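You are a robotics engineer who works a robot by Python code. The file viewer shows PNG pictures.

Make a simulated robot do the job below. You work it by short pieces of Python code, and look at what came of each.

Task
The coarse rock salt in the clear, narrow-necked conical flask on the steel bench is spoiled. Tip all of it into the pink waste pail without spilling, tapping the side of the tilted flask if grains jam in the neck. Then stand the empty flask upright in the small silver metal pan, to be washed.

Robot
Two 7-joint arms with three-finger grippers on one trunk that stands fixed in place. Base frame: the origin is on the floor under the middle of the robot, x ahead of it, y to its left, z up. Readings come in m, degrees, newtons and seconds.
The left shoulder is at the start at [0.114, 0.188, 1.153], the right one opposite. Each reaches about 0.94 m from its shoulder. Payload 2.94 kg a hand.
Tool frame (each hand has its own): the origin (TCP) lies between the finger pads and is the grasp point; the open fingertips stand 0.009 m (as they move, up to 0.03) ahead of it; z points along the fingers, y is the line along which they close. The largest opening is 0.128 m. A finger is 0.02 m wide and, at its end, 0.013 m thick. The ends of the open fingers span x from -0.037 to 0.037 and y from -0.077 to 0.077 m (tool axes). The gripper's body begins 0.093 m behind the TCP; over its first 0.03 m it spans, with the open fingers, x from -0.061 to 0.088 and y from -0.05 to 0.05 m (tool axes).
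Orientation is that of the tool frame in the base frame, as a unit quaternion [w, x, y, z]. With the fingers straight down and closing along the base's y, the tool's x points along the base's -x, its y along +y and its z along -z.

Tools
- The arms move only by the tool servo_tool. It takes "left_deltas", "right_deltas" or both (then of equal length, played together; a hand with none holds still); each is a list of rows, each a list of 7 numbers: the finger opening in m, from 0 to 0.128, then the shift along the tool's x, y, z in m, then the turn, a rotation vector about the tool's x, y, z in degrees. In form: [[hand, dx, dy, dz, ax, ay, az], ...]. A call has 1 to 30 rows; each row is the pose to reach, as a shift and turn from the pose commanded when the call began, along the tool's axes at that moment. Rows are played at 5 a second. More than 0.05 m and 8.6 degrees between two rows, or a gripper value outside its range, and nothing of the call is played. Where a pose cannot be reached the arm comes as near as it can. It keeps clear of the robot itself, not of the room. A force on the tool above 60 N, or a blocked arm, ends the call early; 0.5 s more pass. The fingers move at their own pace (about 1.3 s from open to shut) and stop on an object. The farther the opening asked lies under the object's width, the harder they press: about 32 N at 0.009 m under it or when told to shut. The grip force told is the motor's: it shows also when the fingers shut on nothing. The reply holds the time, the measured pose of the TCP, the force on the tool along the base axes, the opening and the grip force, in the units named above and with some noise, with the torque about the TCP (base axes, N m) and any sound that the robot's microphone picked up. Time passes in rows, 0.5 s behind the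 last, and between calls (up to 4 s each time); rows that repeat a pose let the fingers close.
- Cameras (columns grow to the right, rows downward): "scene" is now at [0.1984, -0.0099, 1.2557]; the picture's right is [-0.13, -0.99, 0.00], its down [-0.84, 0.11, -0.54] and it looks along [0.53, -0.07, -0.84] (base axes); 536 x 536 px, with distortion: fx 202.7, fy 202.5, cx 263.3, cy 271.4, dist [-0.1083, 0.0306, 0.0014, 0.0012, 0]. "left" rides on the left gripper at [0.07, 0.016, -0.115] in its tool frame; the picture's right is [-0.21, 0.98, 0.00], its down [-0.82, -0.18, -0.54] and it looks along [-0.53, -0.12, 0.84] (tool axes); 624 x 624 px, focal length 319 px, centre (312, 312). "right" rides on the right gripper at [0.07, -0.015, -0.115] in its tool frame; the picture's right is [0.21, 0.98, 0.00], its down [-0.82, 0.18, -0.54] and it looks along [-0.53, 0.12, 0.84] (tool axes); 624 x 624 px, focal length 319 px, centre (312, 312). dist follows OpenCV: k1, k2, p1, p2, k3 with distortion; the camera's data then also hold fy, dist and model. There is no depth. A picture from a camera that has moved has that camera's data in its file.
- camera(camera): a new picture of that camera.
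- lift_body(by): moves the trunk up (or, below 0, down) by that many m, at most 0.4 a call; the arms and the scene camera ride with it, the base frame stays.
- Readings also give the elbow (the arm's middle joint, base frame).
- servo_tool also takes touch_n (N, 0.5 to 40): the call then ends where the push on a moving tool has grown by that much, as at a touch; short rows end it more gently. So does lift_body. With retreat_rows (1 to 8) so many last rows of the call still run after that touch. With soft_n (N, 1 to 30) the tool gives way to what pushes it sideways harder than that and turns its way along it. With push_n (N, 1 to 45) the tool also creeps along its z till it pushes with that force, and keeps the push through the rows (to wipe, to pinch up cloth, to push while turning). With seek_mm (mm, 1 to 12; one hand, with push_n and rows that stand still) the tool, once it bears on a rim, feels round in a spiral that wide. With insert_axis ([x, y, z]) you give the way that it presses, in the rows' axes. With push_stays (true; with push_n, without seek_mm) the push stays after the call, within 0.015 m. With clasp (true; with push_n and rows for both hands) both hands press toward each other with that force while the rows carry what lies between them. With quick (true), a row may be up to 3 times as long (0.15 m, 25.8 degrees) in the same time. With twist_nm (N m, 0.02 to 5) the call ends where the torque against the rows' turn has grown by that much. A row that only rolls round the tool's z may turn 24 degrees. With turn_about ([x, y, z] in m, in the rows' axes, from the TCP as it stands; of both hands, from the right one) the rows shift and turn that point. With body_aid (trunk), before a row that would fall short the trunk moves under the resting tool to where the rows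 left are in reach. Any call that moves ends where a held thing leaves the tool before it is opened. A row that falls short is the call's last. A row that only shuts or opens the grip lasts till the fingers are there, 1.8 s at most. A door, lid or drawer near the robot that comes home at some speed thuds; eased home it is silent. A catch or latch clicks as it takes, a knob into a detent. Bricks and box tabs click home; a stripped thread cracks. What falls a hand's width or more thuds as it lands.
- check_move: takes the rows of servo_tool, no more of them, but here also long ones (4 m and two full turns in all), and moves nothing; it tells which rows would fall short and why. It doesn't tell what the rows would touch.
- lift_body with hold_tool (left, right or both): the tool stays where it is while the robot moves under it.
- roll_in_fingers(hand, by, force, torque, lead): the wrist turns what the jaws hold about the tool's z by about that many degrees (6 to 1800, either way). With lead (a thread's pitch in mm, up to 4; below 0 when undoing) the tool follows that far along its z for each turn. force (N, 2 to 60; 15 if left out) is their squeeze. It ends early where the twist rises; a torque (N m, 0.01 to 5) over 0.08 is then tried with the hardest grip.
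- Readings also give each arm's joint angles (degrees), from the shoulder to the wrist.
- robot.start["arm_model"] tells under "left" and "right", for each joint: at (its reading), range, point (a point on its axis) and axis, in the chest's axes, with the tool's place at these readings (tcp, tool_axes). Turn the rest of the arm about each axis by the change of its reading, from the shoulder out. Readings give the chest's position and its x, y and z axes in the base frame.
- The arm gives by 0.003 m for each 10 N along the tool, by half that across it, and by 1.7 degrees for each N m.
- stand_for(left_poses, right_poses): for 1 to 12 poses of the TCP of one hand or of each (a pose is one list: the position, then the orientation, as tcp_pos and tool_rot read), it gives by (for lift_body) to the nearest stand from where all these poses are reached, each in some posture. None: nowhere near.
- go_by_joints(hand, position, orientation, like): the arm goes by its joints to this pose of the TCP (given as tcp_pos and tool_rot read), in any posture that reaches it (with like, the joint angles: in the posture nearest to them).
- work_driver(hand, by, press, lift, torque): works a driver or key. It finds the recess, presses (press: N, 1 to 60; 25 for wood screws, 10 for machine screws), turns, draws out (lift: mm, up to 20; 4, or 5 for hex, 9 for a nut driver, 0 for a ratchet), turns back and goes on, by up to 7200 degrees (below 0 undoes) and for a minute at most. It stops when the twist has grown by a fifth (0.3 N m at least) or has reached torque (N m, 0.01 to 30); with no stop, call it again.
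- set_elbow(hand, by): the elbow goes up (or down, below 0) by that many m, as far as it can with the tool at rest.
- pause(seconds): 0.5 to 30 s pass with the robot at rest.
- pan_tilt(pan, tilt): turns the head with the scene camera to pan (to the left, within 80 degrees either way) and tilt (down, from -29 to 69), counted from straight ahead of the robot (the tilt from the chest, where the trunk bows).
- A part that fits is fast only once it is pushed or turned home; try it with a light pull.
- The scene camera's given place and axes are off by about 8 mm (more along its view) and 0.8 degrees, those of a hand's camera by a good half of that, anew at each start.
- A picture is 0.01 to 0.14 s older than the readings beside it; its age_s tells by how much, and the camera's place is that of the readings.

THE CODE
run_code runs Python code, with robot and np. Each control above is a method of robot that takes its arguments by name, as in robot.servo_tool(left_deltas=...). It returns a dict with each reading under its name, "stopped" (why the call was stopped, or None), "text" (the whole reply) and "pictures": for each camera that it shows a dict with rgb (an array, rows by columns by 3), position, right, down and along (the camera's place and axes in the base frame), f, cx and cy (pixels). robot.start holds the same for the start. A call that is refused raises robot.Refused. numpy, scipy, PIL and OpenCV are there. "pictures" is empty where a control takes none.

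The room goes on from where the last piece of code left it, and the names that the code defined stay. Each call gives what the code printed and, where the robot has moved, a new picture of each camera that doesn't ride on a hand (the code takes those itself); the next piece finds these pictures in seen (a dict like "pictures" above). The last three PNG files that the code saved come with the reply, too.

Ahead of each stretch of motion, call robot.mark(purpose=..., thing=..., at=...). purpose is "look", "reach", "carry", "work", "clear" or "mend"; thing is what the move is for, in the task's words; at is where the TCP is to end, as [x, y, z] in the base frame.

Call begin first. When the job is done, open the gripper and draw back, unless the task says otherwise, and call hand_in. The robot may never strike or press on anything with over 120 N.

Request:
begin()

```text
The code runs in /workdir/runs/start0.
time: 0.0
left_tcp_pos: [0.4707, 0.1317, 1.1822]
left_tool_rot: [0.0, -0.001, 1.0, 0.0]
left_wrist_force: [0.2, -0.8, 0.0]
left_torque: [0.02, -0.01, -0.02]
left_opening: 0.1282
left_gripper_force: 0.1
left_joint angles: [128.6, 72.7, -51.1, 110.8, -61.1, 115.2, -102.8]
left_elbow: [0.3747, 0.4142, 1.266]
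right_tcp_pos: [0.5423, -0.1907, 1.2257]
right_tool_rot: [0.0, 0.001, 1.0, 0.001]
right_wrist_force: [0.3, 0.7, -0.3]
right_torque: [0.05, -0.02, 0.04]
right_opening: 0.1282
right_gripper_force: 0.0
right_joint angles: [142.1, 76.5, -70.0, 92.9, -63.9, 115.2, -124.6]
right_elbow: [0.3508, -0.4181, 1.3096]
trunk travel left (down, up): [-0.35, 0.197]
chest position: [0.0641, 0.0011, 1.1433]
chest axes: [[0.8479, 0.0003, -0.5302], [-0.0004, 1.0, 0.0], [0.5302, 0.0002, 0.8479]]
head pan, tilt: [-7.7, 57.6]
at 0 s; pictures: scene
```

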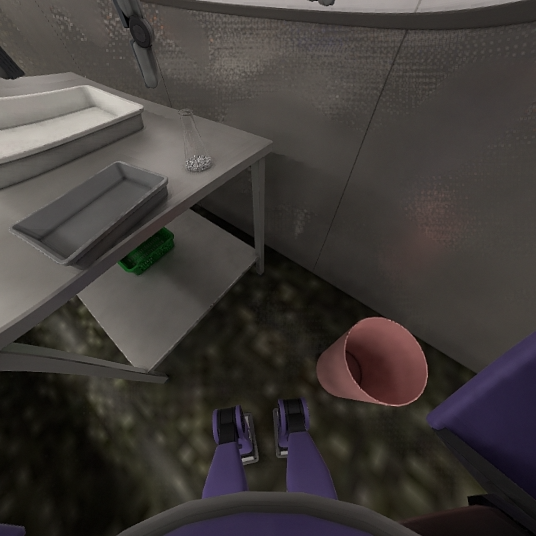

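```python
import pprint
s=robot.start
for k,v in s.items():
    if k not in('pictures','text'): print(k, v)
print(s['text'])
from PIL import Image
P={}
for c in ['scene','left','right']:
    r=robot.camera(camera=c)
    p=r['pictures'][c]
    P[c]=p
    print(c,{k:v for k,v in p.items() if k!='rgb'})
    im=Image.fromarray(p['rgb'])
    if c=='scene': im=im.resize((1608,1608),Image.LANCZOS)
    im.save(c+'0.png')
```

```text
stopped None
time 0.0
left_tcp_pos [0.4707, 0.1317, 1.1822]
left_tool_rot [0.0, -0.001, 1.0, 0.0]
left_wrist_force [0.2, -0.8, 0.0]
left_torque [0.02, -0.01, -0.02]
left_opening 0.1282
left_gripper_force 0.1
left_joint angles [128.6, 72.7, -51.1, 110.8, -61.1, 115.2, -102.8]
left_elbow [0.3747, 0.4142, 1.266]
right_tcp_pos [0.5423, -0.1907, 1.2257]
right_tool_rot [0.0, 0.001, 1.0, 0.001]
right_wrist_force [0.3, 0.7, -0.3]
right_torque [0.05, -0.02, 0.04]
right_opening 0.1282
right_gripper_force 0.0
right_joint angles [142.1, 76.5, -70.0, 92.9, -63.9, 115.2, -124.6]
right_elbow [0.3508, -0.4181, 1.3096]
trunk travel left (down, up) [-0.35, 0.197]
chest position [0.0641, 0.0011, 1.1433]
chest axes [[0.8479, 0.0003, -0.5302], [-0.0004, 1.0, 0.0], [0.5302, 0.0002, 0.8479]]
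head pan, tilt [-7.7, 57.6]
arm_model {'left': {'at': [128.56, 72.74, -51.06, 110.84, -61.06, 115.16, -102.79], 'range': [[-66.0, 170.0], [-23.0, 147.0], [-147.0, 147.0], [2.0, 144.0], [-164.0, 164.0], [-115.0, 115.0], [-172.0, 172.0]], 'point': [[0.02, 0.1256, 0.0], [0.0369, 0.1882, 0.0334], [0.0852, 0.2629, 0.0968], [0.2013, 0.4157, 0.2673], [0.2096, 0.3332, 0.3426], [0.1971, 0.1316, 0.4495], [0.2262, 0.1316, 0.4028]], 'axis': [[0.0, -0.9553, -0.2955], [-0.6233, -0.2311, 0.747], [-0.4423, -0.6836, -0.5806], [0.8901, -0.2554, -0.3775], [0.0548, 0.8822, -0.4677], [0.8267, 0.2227, 0.5168], [-0.5302, 0.0005, 0.8479]], 'slides': [False, False, False, False, False, False, False], 'tcp': [0.3232, 0.1315, 0.2477], 'tool_axes': [[-0.8479, -0.0013, -0.5302], [-0.0008, 1.0, -0.0011], [0.5302, -0.0005, -0.8479]]}, 'right': {'at': [142.08, 76.46, -69.99, 92.93, -63.87, 115.16, -124.58], 'range': [[-66.0, 170.0], [-23.0, 147.0], [-147.0, 147.0], [2.0, 144.0], [-164.0, 164.0], [-115.0, 115.0], [-172.0, 172.0]], 'point': [[0.02, -0.1256, 0.0], [0.0333, -0.1872, 0.0368], [0.0676, -0.2639, 0.1066], [0.1547, -0.4206, 0.2904], [0.1874, -0.3614, 0.3796], [0.2354, -0.1913, 0.5245], [0.2646, -0.1913, 0.4778]], 'axis': [[0.0, -0.9553, 0.2955], [0.7888, -0.1816, -0.5872], [0.3141, -0.7021, 0.6391], [-0.922, -0.065, 0.3817], [0.2101, 0.7441, 0.6341], [-0.698, 0.5683, -0.4356], [0.5303, 0.0014, -0.8478]], 'slides': [False, False, False, False, False, False, False], 'tcp': [0.3616, -0.191, 0.3227], 'tool_axes': [[-0.8478, 0.001, -0.5303], [0.0001, 1.0, 0.0017], [0.5303, 0.0014, -0.8478]]}}
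time: 0.0
left_tcp_pos: [0.4707, 0.1317, 1.1822]
left_tool_rot: [0.0, -0.001, 1.0, 0.0]
left_wrist_force: [0.2, -0.8, 0.0]
left_torque: [0.02, -0.01, -0.02]
left_opening: 0.1282
left_gripper_force: 0.1
left_joint angles: [128.6, 72.7, -51.1, 110.8, -61.1, 115.2, -102.8]
left_elbow: [0.3747, 0.4142, 1.266]
right_tcp_pos: [0.5423, -0.1907, 1.2257]
right_tool_rot: [0.0, 0.001, 1.0, 0.001]
right_wrist_force: [0.3, 0.7, -0.3]
right_torque: [0.05, -0.02, 0.04]
right_opening: 0.1282
right_gripper_force: 0.0
right_joint angles: [142.1, 76.5, -70.0, 92.9, -63.9, 115.2, -124.6]
right_elbow: [0.3508, -0.4181, 1.3096]
trunk travel left (down, up): [-0.35, 0.197]
chest position: [0.0641, 0.0011, 1.1433]
chest axes: [[0.8479, 0.0003, -0.5302], [-0.0004, 1.0, 0.0], [0.5302, 0.0002, 0.8479]]
head pan, tilt: [-7.7, 57.6]
scene {'position': array([ 0.1984, -0.0099,  1.2557]), 'right': array([-0.1337, -0.991 ,  0.    ]), 'down': array([-0.8366,  0.1129, -0.5361]), 'along': array([ 0.5313, -0.0717, -0.8442]), 'f': 202.7, 'cx': 263.3, 'cy': 271.4, 'fy': 202.5, 'dist': array([-0.1083,  0.0306,  0.0014,  0.0012,  0.    ]), 'model': 'radial', 'age_s': 0.048}
left {'position': array([0.4   , 0.1482, 1.2978]), 'right': array([ 2.150e-01,  9.767e-01, -9.000e-04]), 'down': array([ 0.8216, -0.1804,  0.5408]), 'along': array([ 0.5279, -0.117 , -0.8412]), 'f': 318.9, 'cx': 312.0, 'cy': 312.0, 'age_s': 0.043}
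right {'position': array([ 0.473 , -0.2074,  1.3405]), 'right': array([-2.141e-01,  9.768e-01,  3.000e-04]), 'down': array([0.8218, 0.18  , 0.5406]), 'along': array([ 0.528 ,  0.116 , -0.8413]), 'f': 318.9, 'cx': 312.0, 'cy': 312.0, 'age_s': 0.038}
at 0 s; pictures: scene0.png, left0.png, right0.png
```

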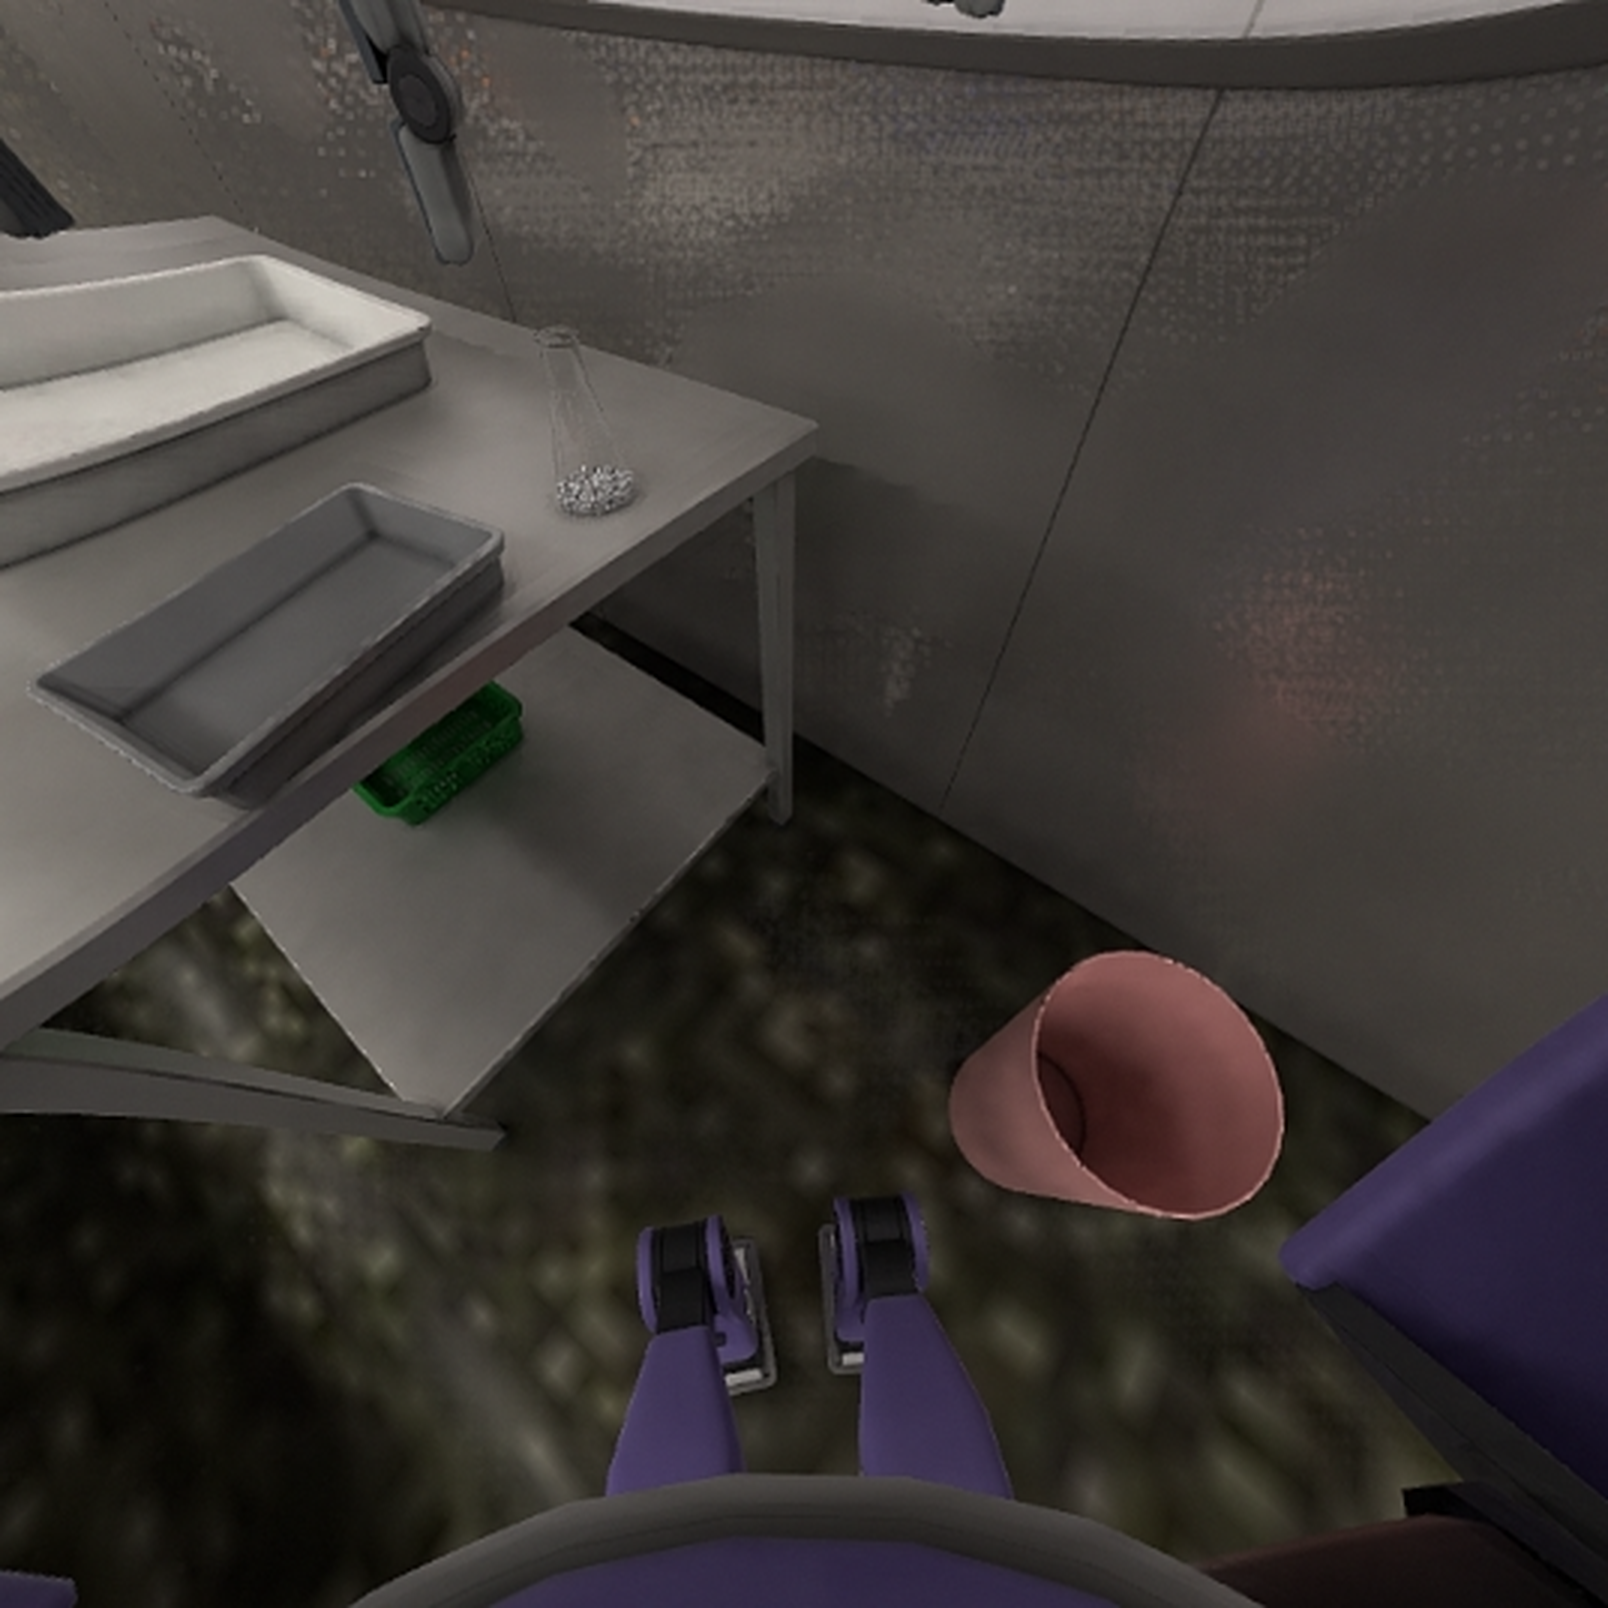

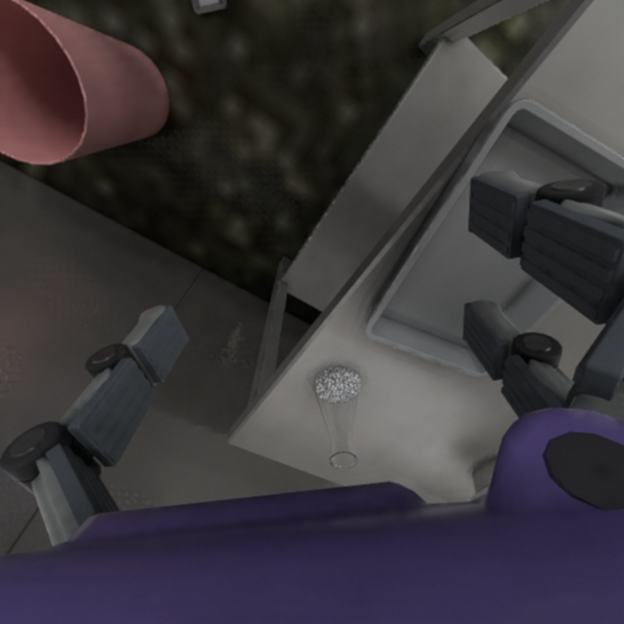

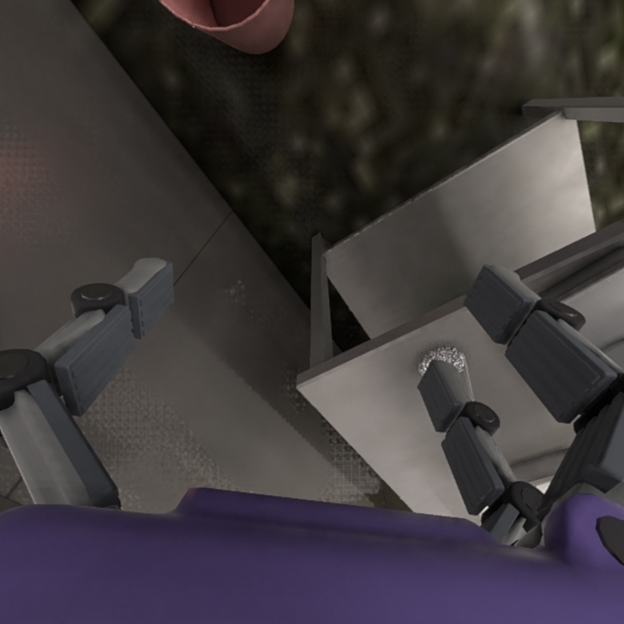

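```python
import cv2
from scipy.spatial.transform import Rotation as R
def ray(p,u,v):
    if 'dist' in p and p['dist'] is not None:
        K=np.array([[p['f'],0,p['cx']],[0,p.get('fy',p['f']),p['cy']],[0,0,1]])
        x,y=cv2.undistortPointsIter(np.array([[[u,v]]],float),K,np.array(p['dist']),None,None,(cv2.TERM_CRITERIA_COUNT|cv2.TERM_CRITERIA_EPS,100,1e-9))[0,0]
    else:
        x=(u-p['cx'])/p['f'];y=(v-p['cy'])/p['f']
    d=p['right']*x+p['down']*y+p['along']
    return np.array(p['position']),d/np.linalg.norm(d)
def proj(p,X):
    X=np.atleast_2d(X)-p['position']
    c=np.stack([X@p['right'],X@p['down'],X@p['along']],1)
    K=np.array([[p['f'],0,p['cx']],[0,p.get('fy',p['f']),p['cy']],[0,0,1]])
    D=np.array(p['dist']) if 'dist' in p else np.zeros(5)
    return cv2.projectPoints(c,np.zeros(3),np.zeros(3),K,D)[0][:,0]
def tri(obs):
    A=np.zeros((3,3));b=np.zeros(3);rs=[]
    for p,u,v in obs:
        o,d=ray(p,u,v);M=np.eye(3)-np.outer(d,d);A+=M;b+=M@o;rs.append((o,M))
    X=np.linalg.solve(A,b)
    return X.round(4),[round(float(np.linalg.norm(M@(X-o))),4) for o,M in rs]
def onz(p,u,v,z):
    o,d=ray(p,u,v);return o+d*(z-o[2])/d[2]
from PIL import ImageDraw
def crop(p,box,sc,name,gain=1.0,grid=10):
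    a=np.clip(p['rgb'].astype(float)*gain,0,255).astype(np.uint8)
    im=Image.fromarray(a).crop(box);im=im.resize((im.width*sc,im.height*sc),Image.BICUBIC)
    d=ImageDraw.Draw(im)
    for x in range((box[0]//grid+1)*grid,box[2],grid):
        X=(x-box[0]+.5)*sc;d.line([(X,0),(X,8)],fill='yellow');d.text((X-8,10),str(x),fill='yellow')
    for y in range((box[1]//grid+1)*grid,box[3],grid):
        Y=(y-box[1]+.5)*sc;d.line([(0,Y),(8,Y)],fill='yellow');d.text((10,Y-5),str(y),fill='yellow')
    if name: im.save(name)
    return im
crop(P['scene'],(150,90,290,200),9,'a.png',1.4)
crop(P['left'],(215,345,395,485),7,'b.png',1.4)
crop(P['right'],(285,300,505,440),6,'c.png',1.4)
```

```text
at 0 s; pictures: a.png, b.png, c.png
```

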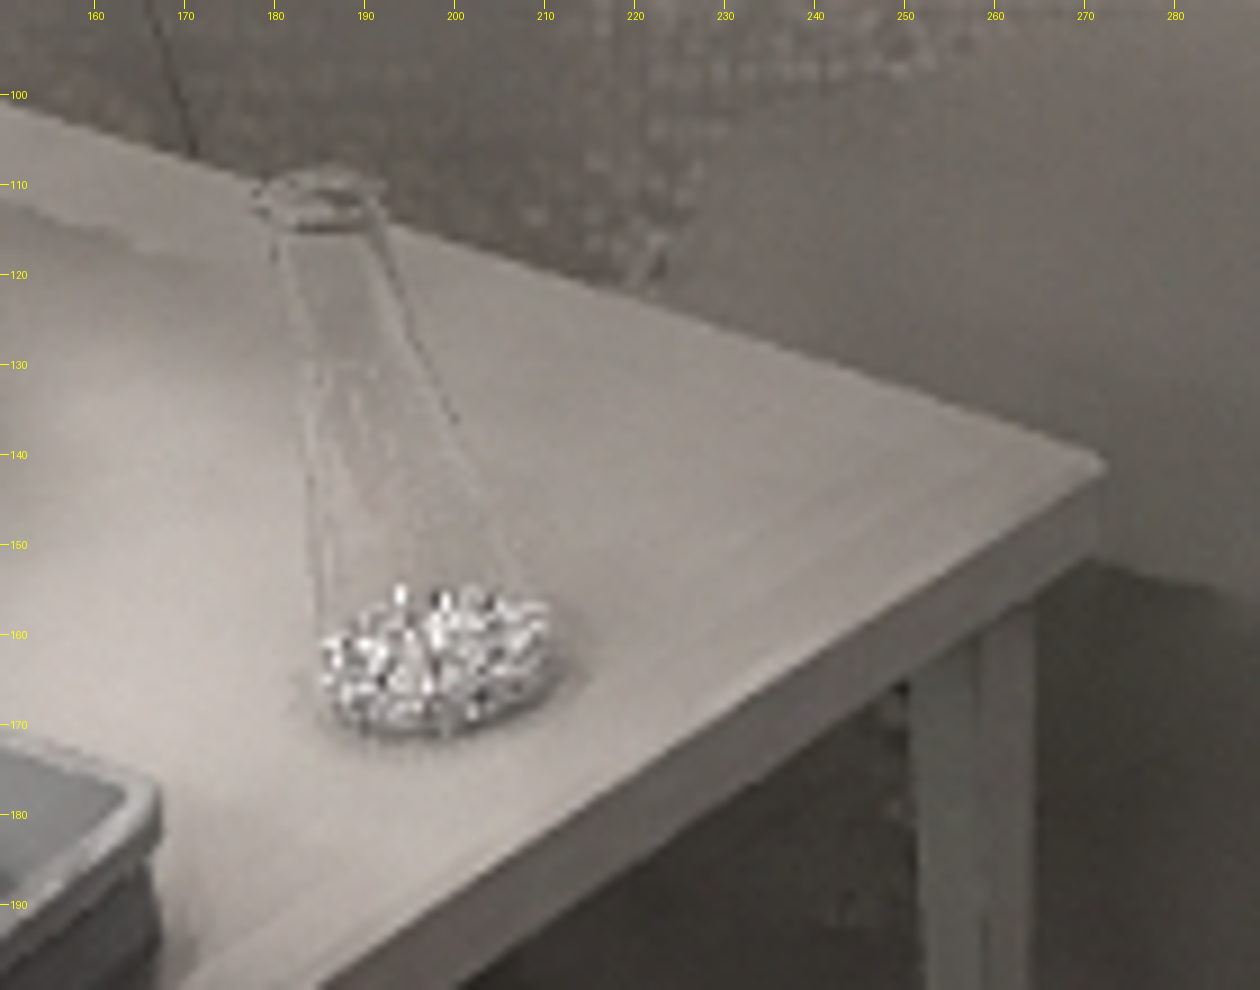

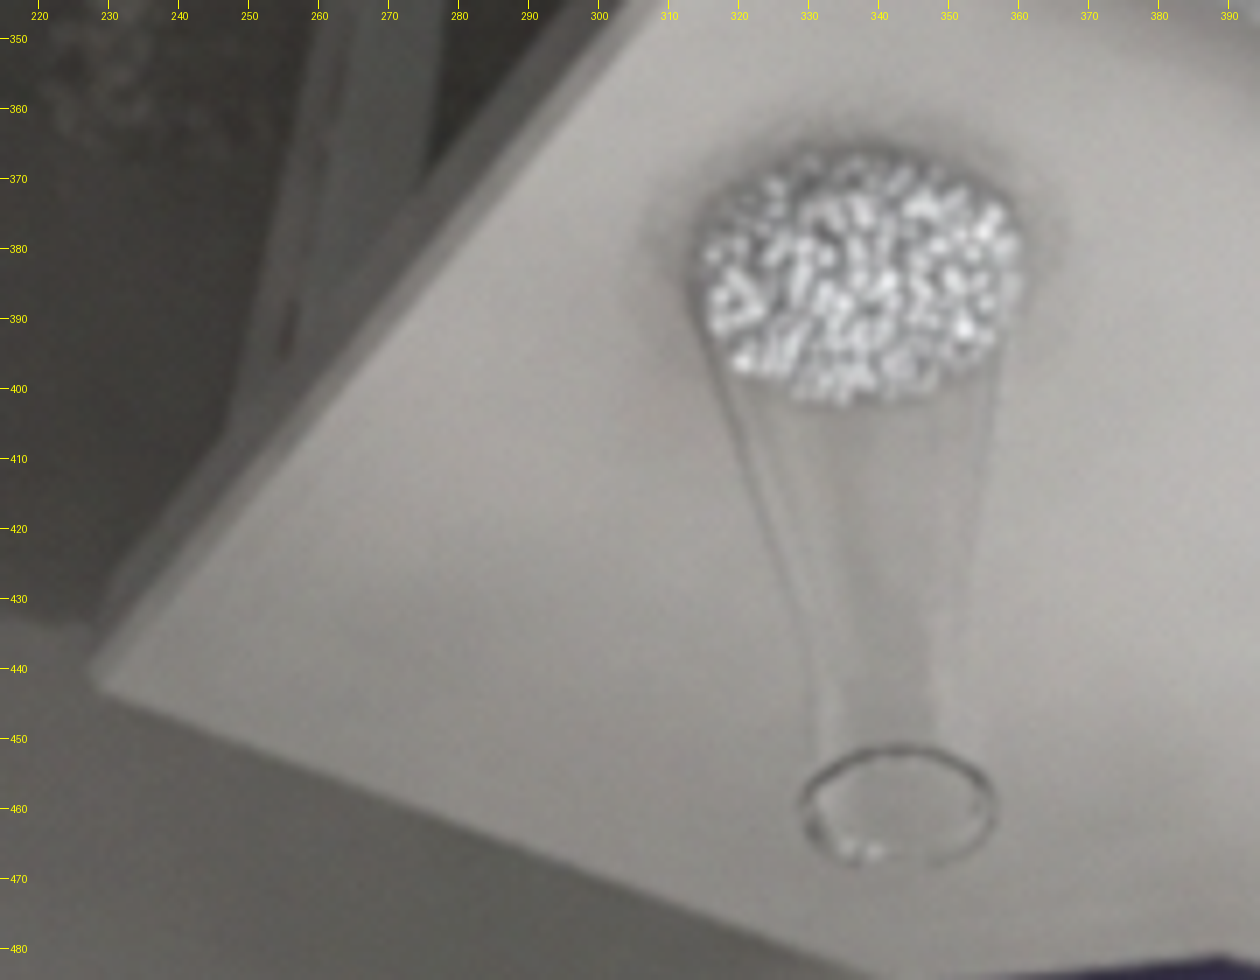

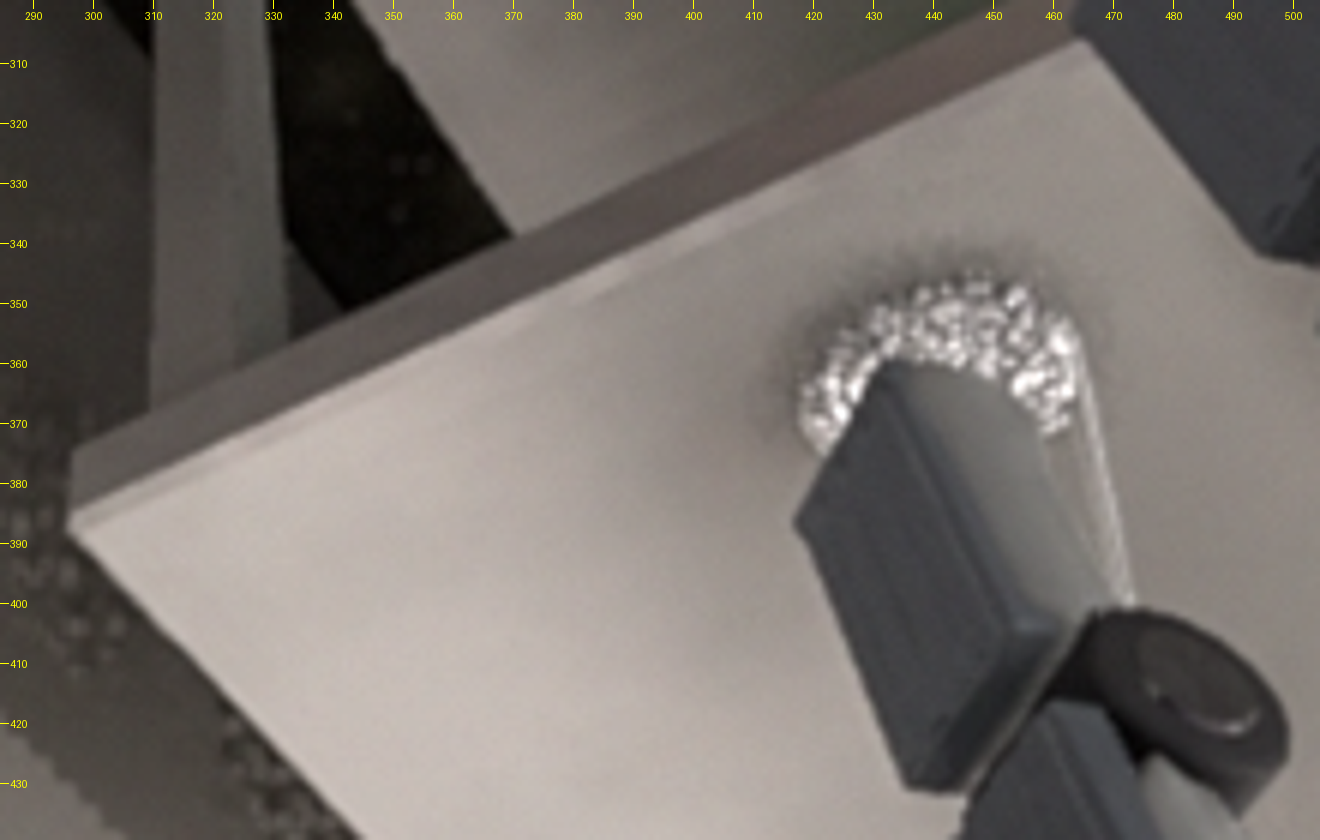

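```python
S,L,Rr=P['scene'],P['left'],P['right']
print('corner',tri([(S,272,141),(L,228,442),(Rr,296,387)]))
print('corner LR',tri([(L,228,442),(Rr,296,387)]))
print('salt',tri([(S,198,162.5),(L,337.3,384),(Rr,441.5,364)]))
print('salt LR',tri([(L,337.3,384),(Rr,441.5,364)]))
print('salt SL',tri([(S,198,162.5),(L,337.3,384)]))
print('mouth',tri([(S,185,111.5),(L,343,460)]))
crop(S,(305,305,445,415),9,'a.png',1.4)
crop(S,(0,150,180,280),7,'b.png',1.4)
crop(L,(350,80,624,400),4,'c.png',1.4,20)
```

```text
corner (array([ 0.9022, -0.1355,  0.9266]), [0.0161, 0.0146, 0.0088])
corner LR (array([ 0.9224, -0.1406,  0.8987]), [0.0024, 0.0024])
salt (array([0.7888, 0.1004, 0.9316]), [0.0165, 0.0133, 0.011])
salt LR (array([0.8029, 0.1047, 0.9045]), [0.0025, 0.0025])
salt SL (array([0.7478, 0.1028, 0.9642]), [0.0098, 0.0098])
mouth (array([0.7465, 0.1019, 1.0864]), [0.0102, 0.0102])
at 0 s; pictures: a.png, b.png, c.png
```

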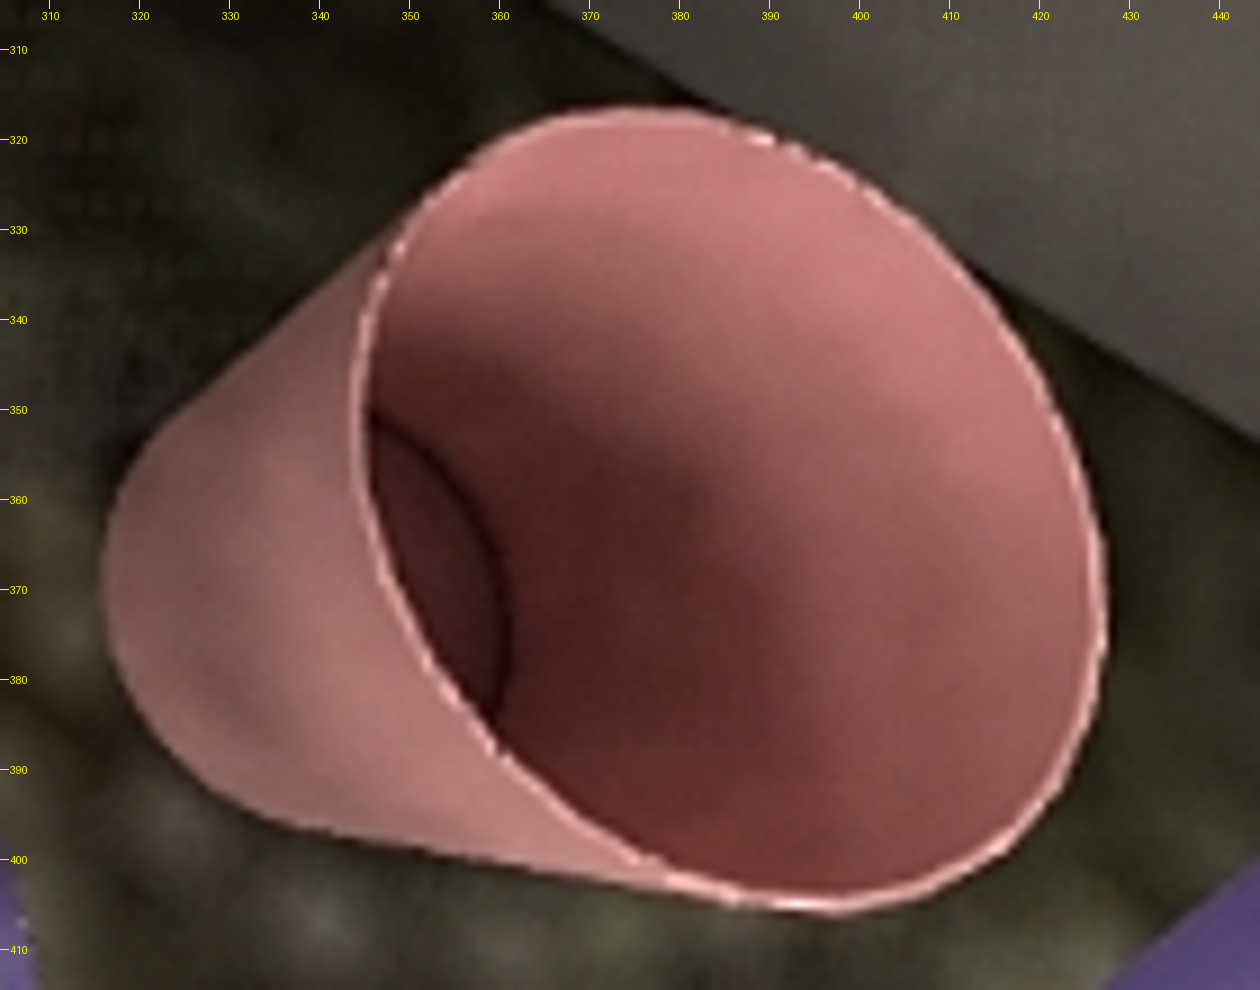

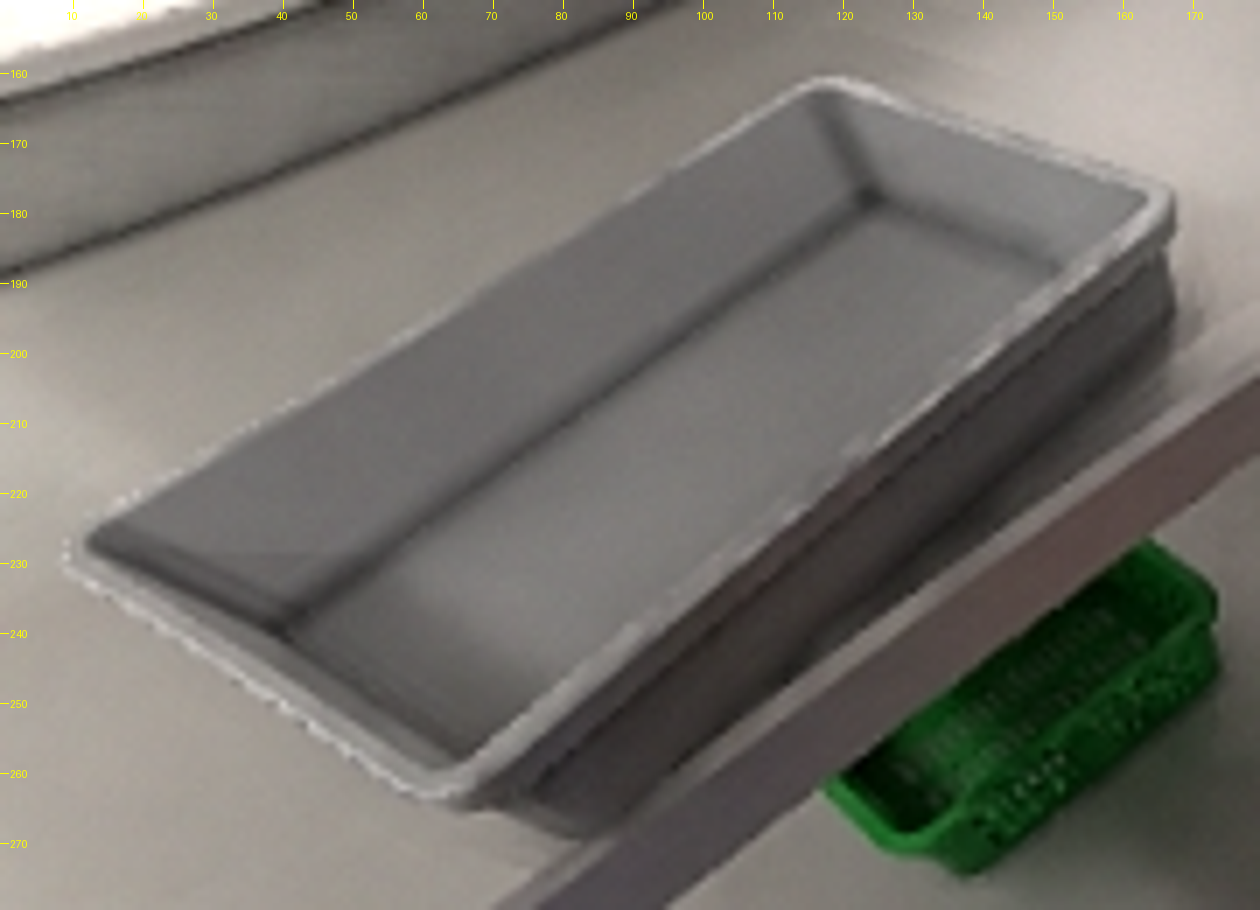

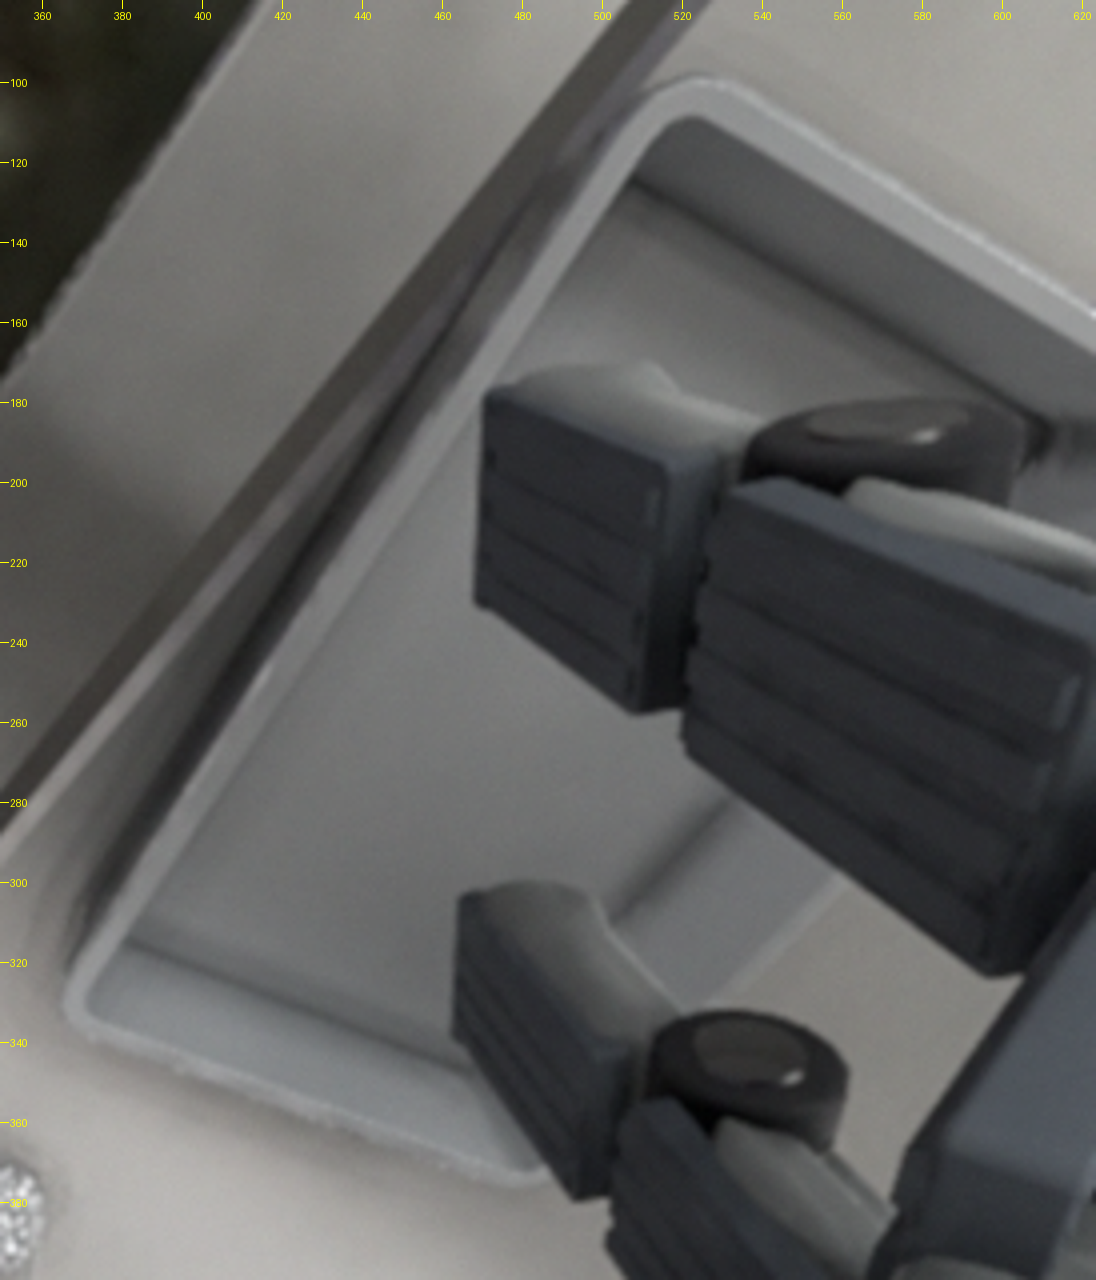

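```python
def mosaic(items,name,half=20,sc=10,gain=1.8,cols=3):
    ims=[]
    for p,u,v in items:
        u=int(u);v=int(v)
        ims.append(crop(p,(u-half,v-half,u+half,v+half),sc,None,gain))
    w=ims[0].width+6
    rows=(len(ims)+cols-1)//cols
    M=Image.new('RGB',(w*cols,w*rows),'white')
    for i,im in enumerate(ims): M.paste(im,((i%cols)*w,(i//cols)*w))
    M.save(name)
mosaic([(S,314,267),(L,202,268),(Rr,232,210),(S,260,266),(L,285,270),(Rr,320,245),(S,158,376),(L,432,45),(Rr,535,107)],'a.png',gain=2.5)
crop(L,(0,0,240,180),5,'b.png',1.4,20)
crop(Rr,(140,0,320,80),6,'c.png',1.6,10)
```

```text
at 0 s; pictures: a.png, b.png, c.png
```

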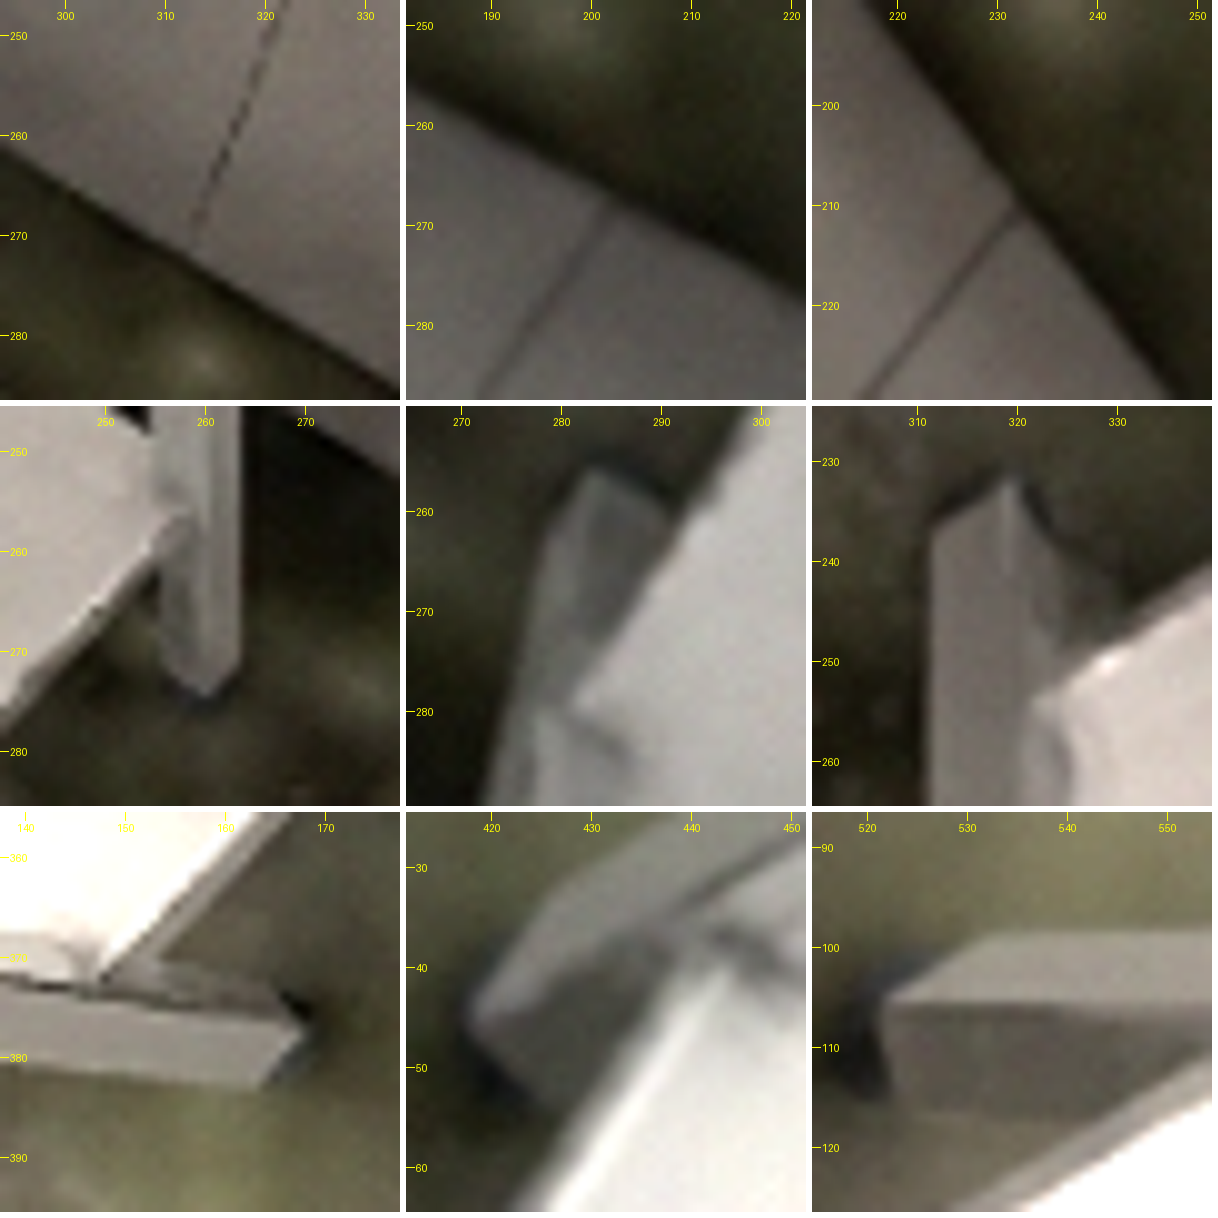

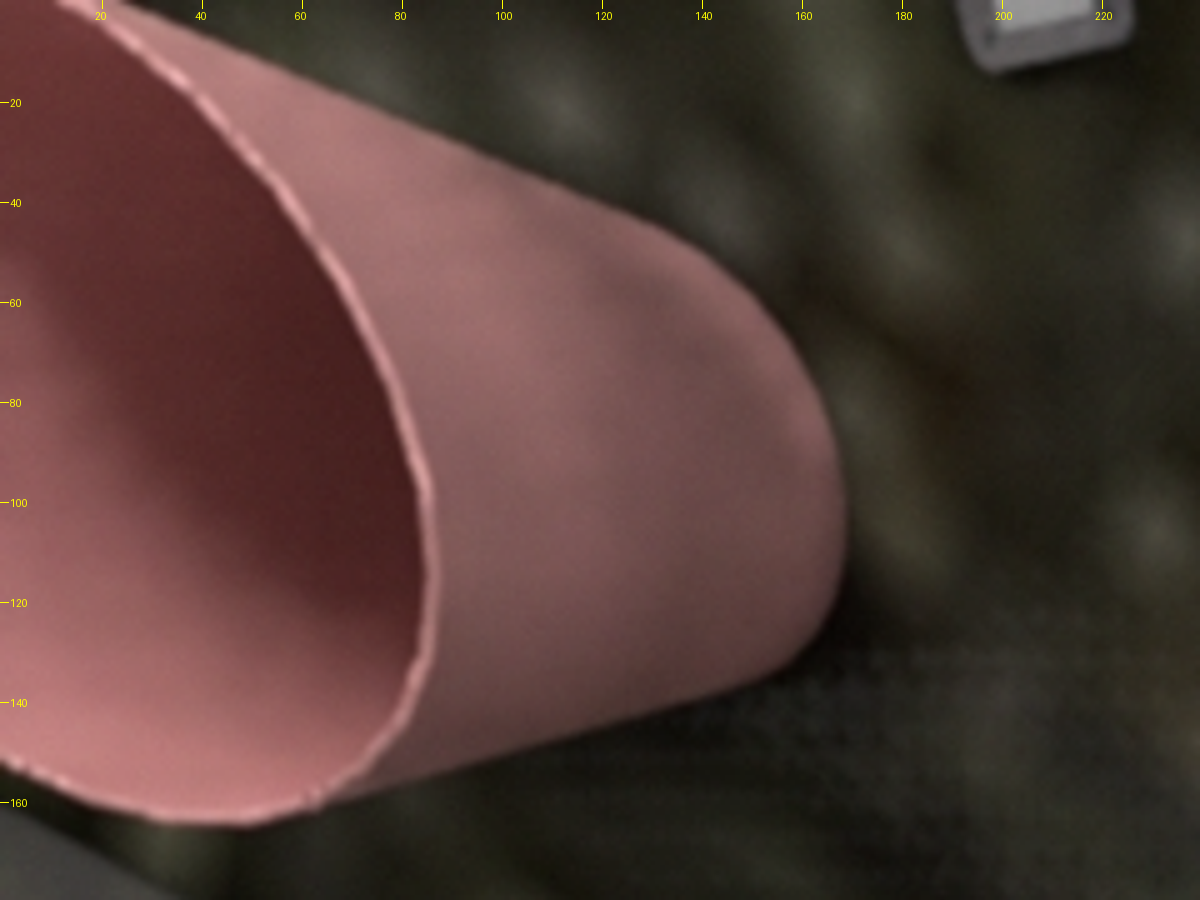

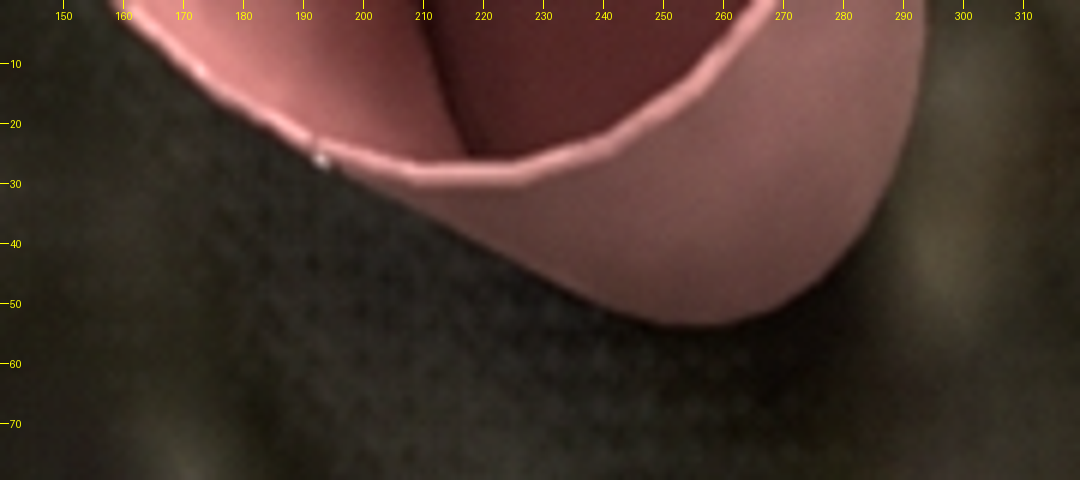

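```python
from scipy.optimize import least_squares
def adj(p,e):
    # e: rotation (deg) and shift (m) in camera's own axes
    A=np.stack([p['right'],p['down'],p['along']],1)
    B=A@R.from_rotvec(np.radians(e[:3])).as_matrix()
    q=dict(p);q['right'],q['down'],q['along']=B.T;q['position']=p['position']+A@e[3:6]
    return q
pts={
 'corner':[('S',272,141),('L',228,442),('R',296,387)],
 'salt':[('S',198,162.5),('L',337.3,384),('R',441.5,364)],
 'mouth':[('S',185,111.5),('L',343,460)],
 'seam':[('S',312,272),('L',202.5,267),('R',232.5,209.5)],
 'foot1':[('S',260,274.5),('L',283,255.5),('R',319,231.5)],
 'foot2':[('S',168,377.5),('L',417.5,45.5),('R',521.5,105.5)],
 'shelf1':[('S',258,256),('L',280.5,280),('R',321.5,254.5)],
 'panA':[('S',163,178),('L',371.5,332)],
 'panB':[('S',64.5,259.5),('L',522,109)],
 'panF':[('S',40.5,239.5),('L',611,189)],
}
rim={'S':[(344,350),(348,333),(360,320.5),(376,317),(390,320),(405,328),(418,343),(425,360),(427,375),(422,392),(410,402),(395,405),(378,402),(360,388),(350,374)],
     'L':[(36,15),(56,38),(72,64),(84,95),(86,116),(80,142),(62,159),(40,163),(18,159),(0,152)],
     'R':[(162,3),(173,11),(193,24),(210,29),(226,28.5),(241,24),(255,14),(266,2)]}
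base={'S':[(320,355),(316,368),(318,381),(324,390),(332,395)],
      'L':[(140,50),(155,65),(165,84),(169,103),(166,120),(157,132)],
      'R':[(250,53),(262,53),(275,47),(286,33),(292,15)]}
names=list(pts)
cams={'S':S,'L':L,'R':Rr}
X0=[tri([(cams[c],u,v) for c,u,v in pts[n]])[0] for n in names]
def unpack(x):
    C={c:adj(cams[c],x[6*i:6*i+6]) for i,c in enumerate('SLR')}
    return C,x[18:18+3*len(names)].reshape(-1,3),x[18+3*len(names):]
def res(x):
    C,X,pl=unpack(x);r=[]
    for i,(a,t) in enumerate([(0.6,0.006),(0.35,0.003),(0.35,0.003)]):
        r+=list(x[6*i:6*i+3]/a)+list(x[6*i+3:6*i+6]/t)
    for n,Xn in zip(names,X):
        for c,u,v in pts[n]: r+=list((proj(C[c],Xn)[0]-[u,v])/0.7)
        if n in('foot1','foot2'): r.append(Xn[2]/0.008)
    r+=list((X[names.index('salt')][:2]-X[names.index('mouth')][:2])/0.002)
    r.append((X[names.index('salt')][2]-X[names.index('corner')][2]-0.008)/0.004)
    r.append((X[names.index('panA')][2]-X[names.index('panB')][2])/0.002)
    r.append((X[names.index('panF')][2]-X[names.index('corner')][2]-0.003)/0.004)
    for c in 'SLR':
        for u,v in rim[c]: r.append((np.linalg.norm(onz(C[c],u,v,pl[2])[:2]-pl[:2])-pl[3])/0.005)
        for u,v in base[c]: r.append((np.linalg.norm(onz(C[c],u,v,0.0)[:2]-pl[:2])-pl[4])/0.008)
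    return np.array(r)
x0=np.r_[np.zeros(18),np.ravel(X0),[0.2,-0.5,0.4,0.15,0.1]]
o=least_squares(res,x0)
C,X,pl=unpack(o.x)
print(o.cost,o.x[:18].reshape(3,6).round(4))
cov=np.linalg.inv(o.jac.T@o.jac);sd=np.sqrt(np.diag(cov))
for i,(n,Xn) in enumerate(zip(names,X)):print(n,Xn.round(4),sd[18+3*i:21+3*i].round(4))
print('pail',pl.round(4),sd[-5:].round(4))
print(o.fun.round(1))
```

```text
17.2257565425149 [[-1.1844e+00  1.2780e-01 -1.6850e-01  2.8000e-03  1.1500e-02  1.2400e-02]
 [-1.6450e-01  2.1920e-01 -2.8900e-01  7.0000e-04  3.1000e-03  1.0000e-04]
 [-7.3400e-02 -3.9970e-01  2.4600e-02  9.0000e-04 -2.0000e-04 -2.8000e-03]]
corner [ 0.9332 -0.1421  0.8946] [0.0054 0.0035 0.0043]
salt [0.8088 0.1059 0.9028] [0.0042 0.0032 0.0041]
mouth [0.8085 0.1051 1.0438] [0.0045 0.0031 0.0034]
seam [ 0.9001 -0.4661 -0.0228] [0.0088 0.0078 0.0173]
foot1 [ 0.9101 -0.0895  0.0028] [0.0065 0.0056 0.0073]
foot2 [0.3159 0.5057 0.0029] [0.0055 0.0063 0.0073]
shelf1 [ 0.9156 -0.0813  0.2304] [0.0074 0.0049 0.012 ]
panA [0.6732 0.1739 0.9486] [0.0044 0.0032 0.0046]
panB [0.4461 0.3382 0.9479] [0.0029 0.0042 0.0046]
panF [0.5588 0.4797 0.9002] [0.0036 0.0056 0.0049]
pail [ 0.2323 -0.4632  0.4854  0.1527  0.1431] [0.0044 0.0063 0.0086 0.0018 0.0049]
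[-2.   0.2 -0.3  0.5  1.9  2.1 -0.5  0.6 -0.8  0.2  1.   0.  -0.2 -1.1
  0.1  0.3 -0.1 -0.9 -0.2 -0.3 -0.4 -0.2  0.2  0.3  0.4  0.7 -0.3  0.4
  0.3 -0.   0.3 -0.   0.3 -0.  -0.7  0.3 -0.2  0.5 -0.1 -0.3  0.2  0.9
 -0.  -0.2 -0.1  0.7  0.3  0.6  0.1  0.3 -0.4 -0.2  0.4  0.4  0.5 -0.3
  0.5  0.3  0.  -0.5  1.  -0.2  0.5 -0.3 -1.3  0.4 -0.5  0.3  0.8  0.1
  0.3 -0.   0.1  0.4  0.1  0.4  0.7 -0.3 -0.3 -0.2 -0.4 -0.5  0.2  0.1
 -0.1  0.2  0.4  0.  -0.1  0.3 -0.4 -0.4 -0.8 -0.4  0.4  0.5 -0.  -0.1
 -0.3 -0.3  0.1  0.   0.1 -0.1 -0.3 -0.3  0.  -0.3  0.2  0.5  0.7  0.5
  0.   0.1 -0.3  0.2  0.5  0.5  0.7  0.6  0.6 -0.4 -0.1  0.1 -0.2 -0.5]
at 0 s; pictures: none, as the robot has not moved
```

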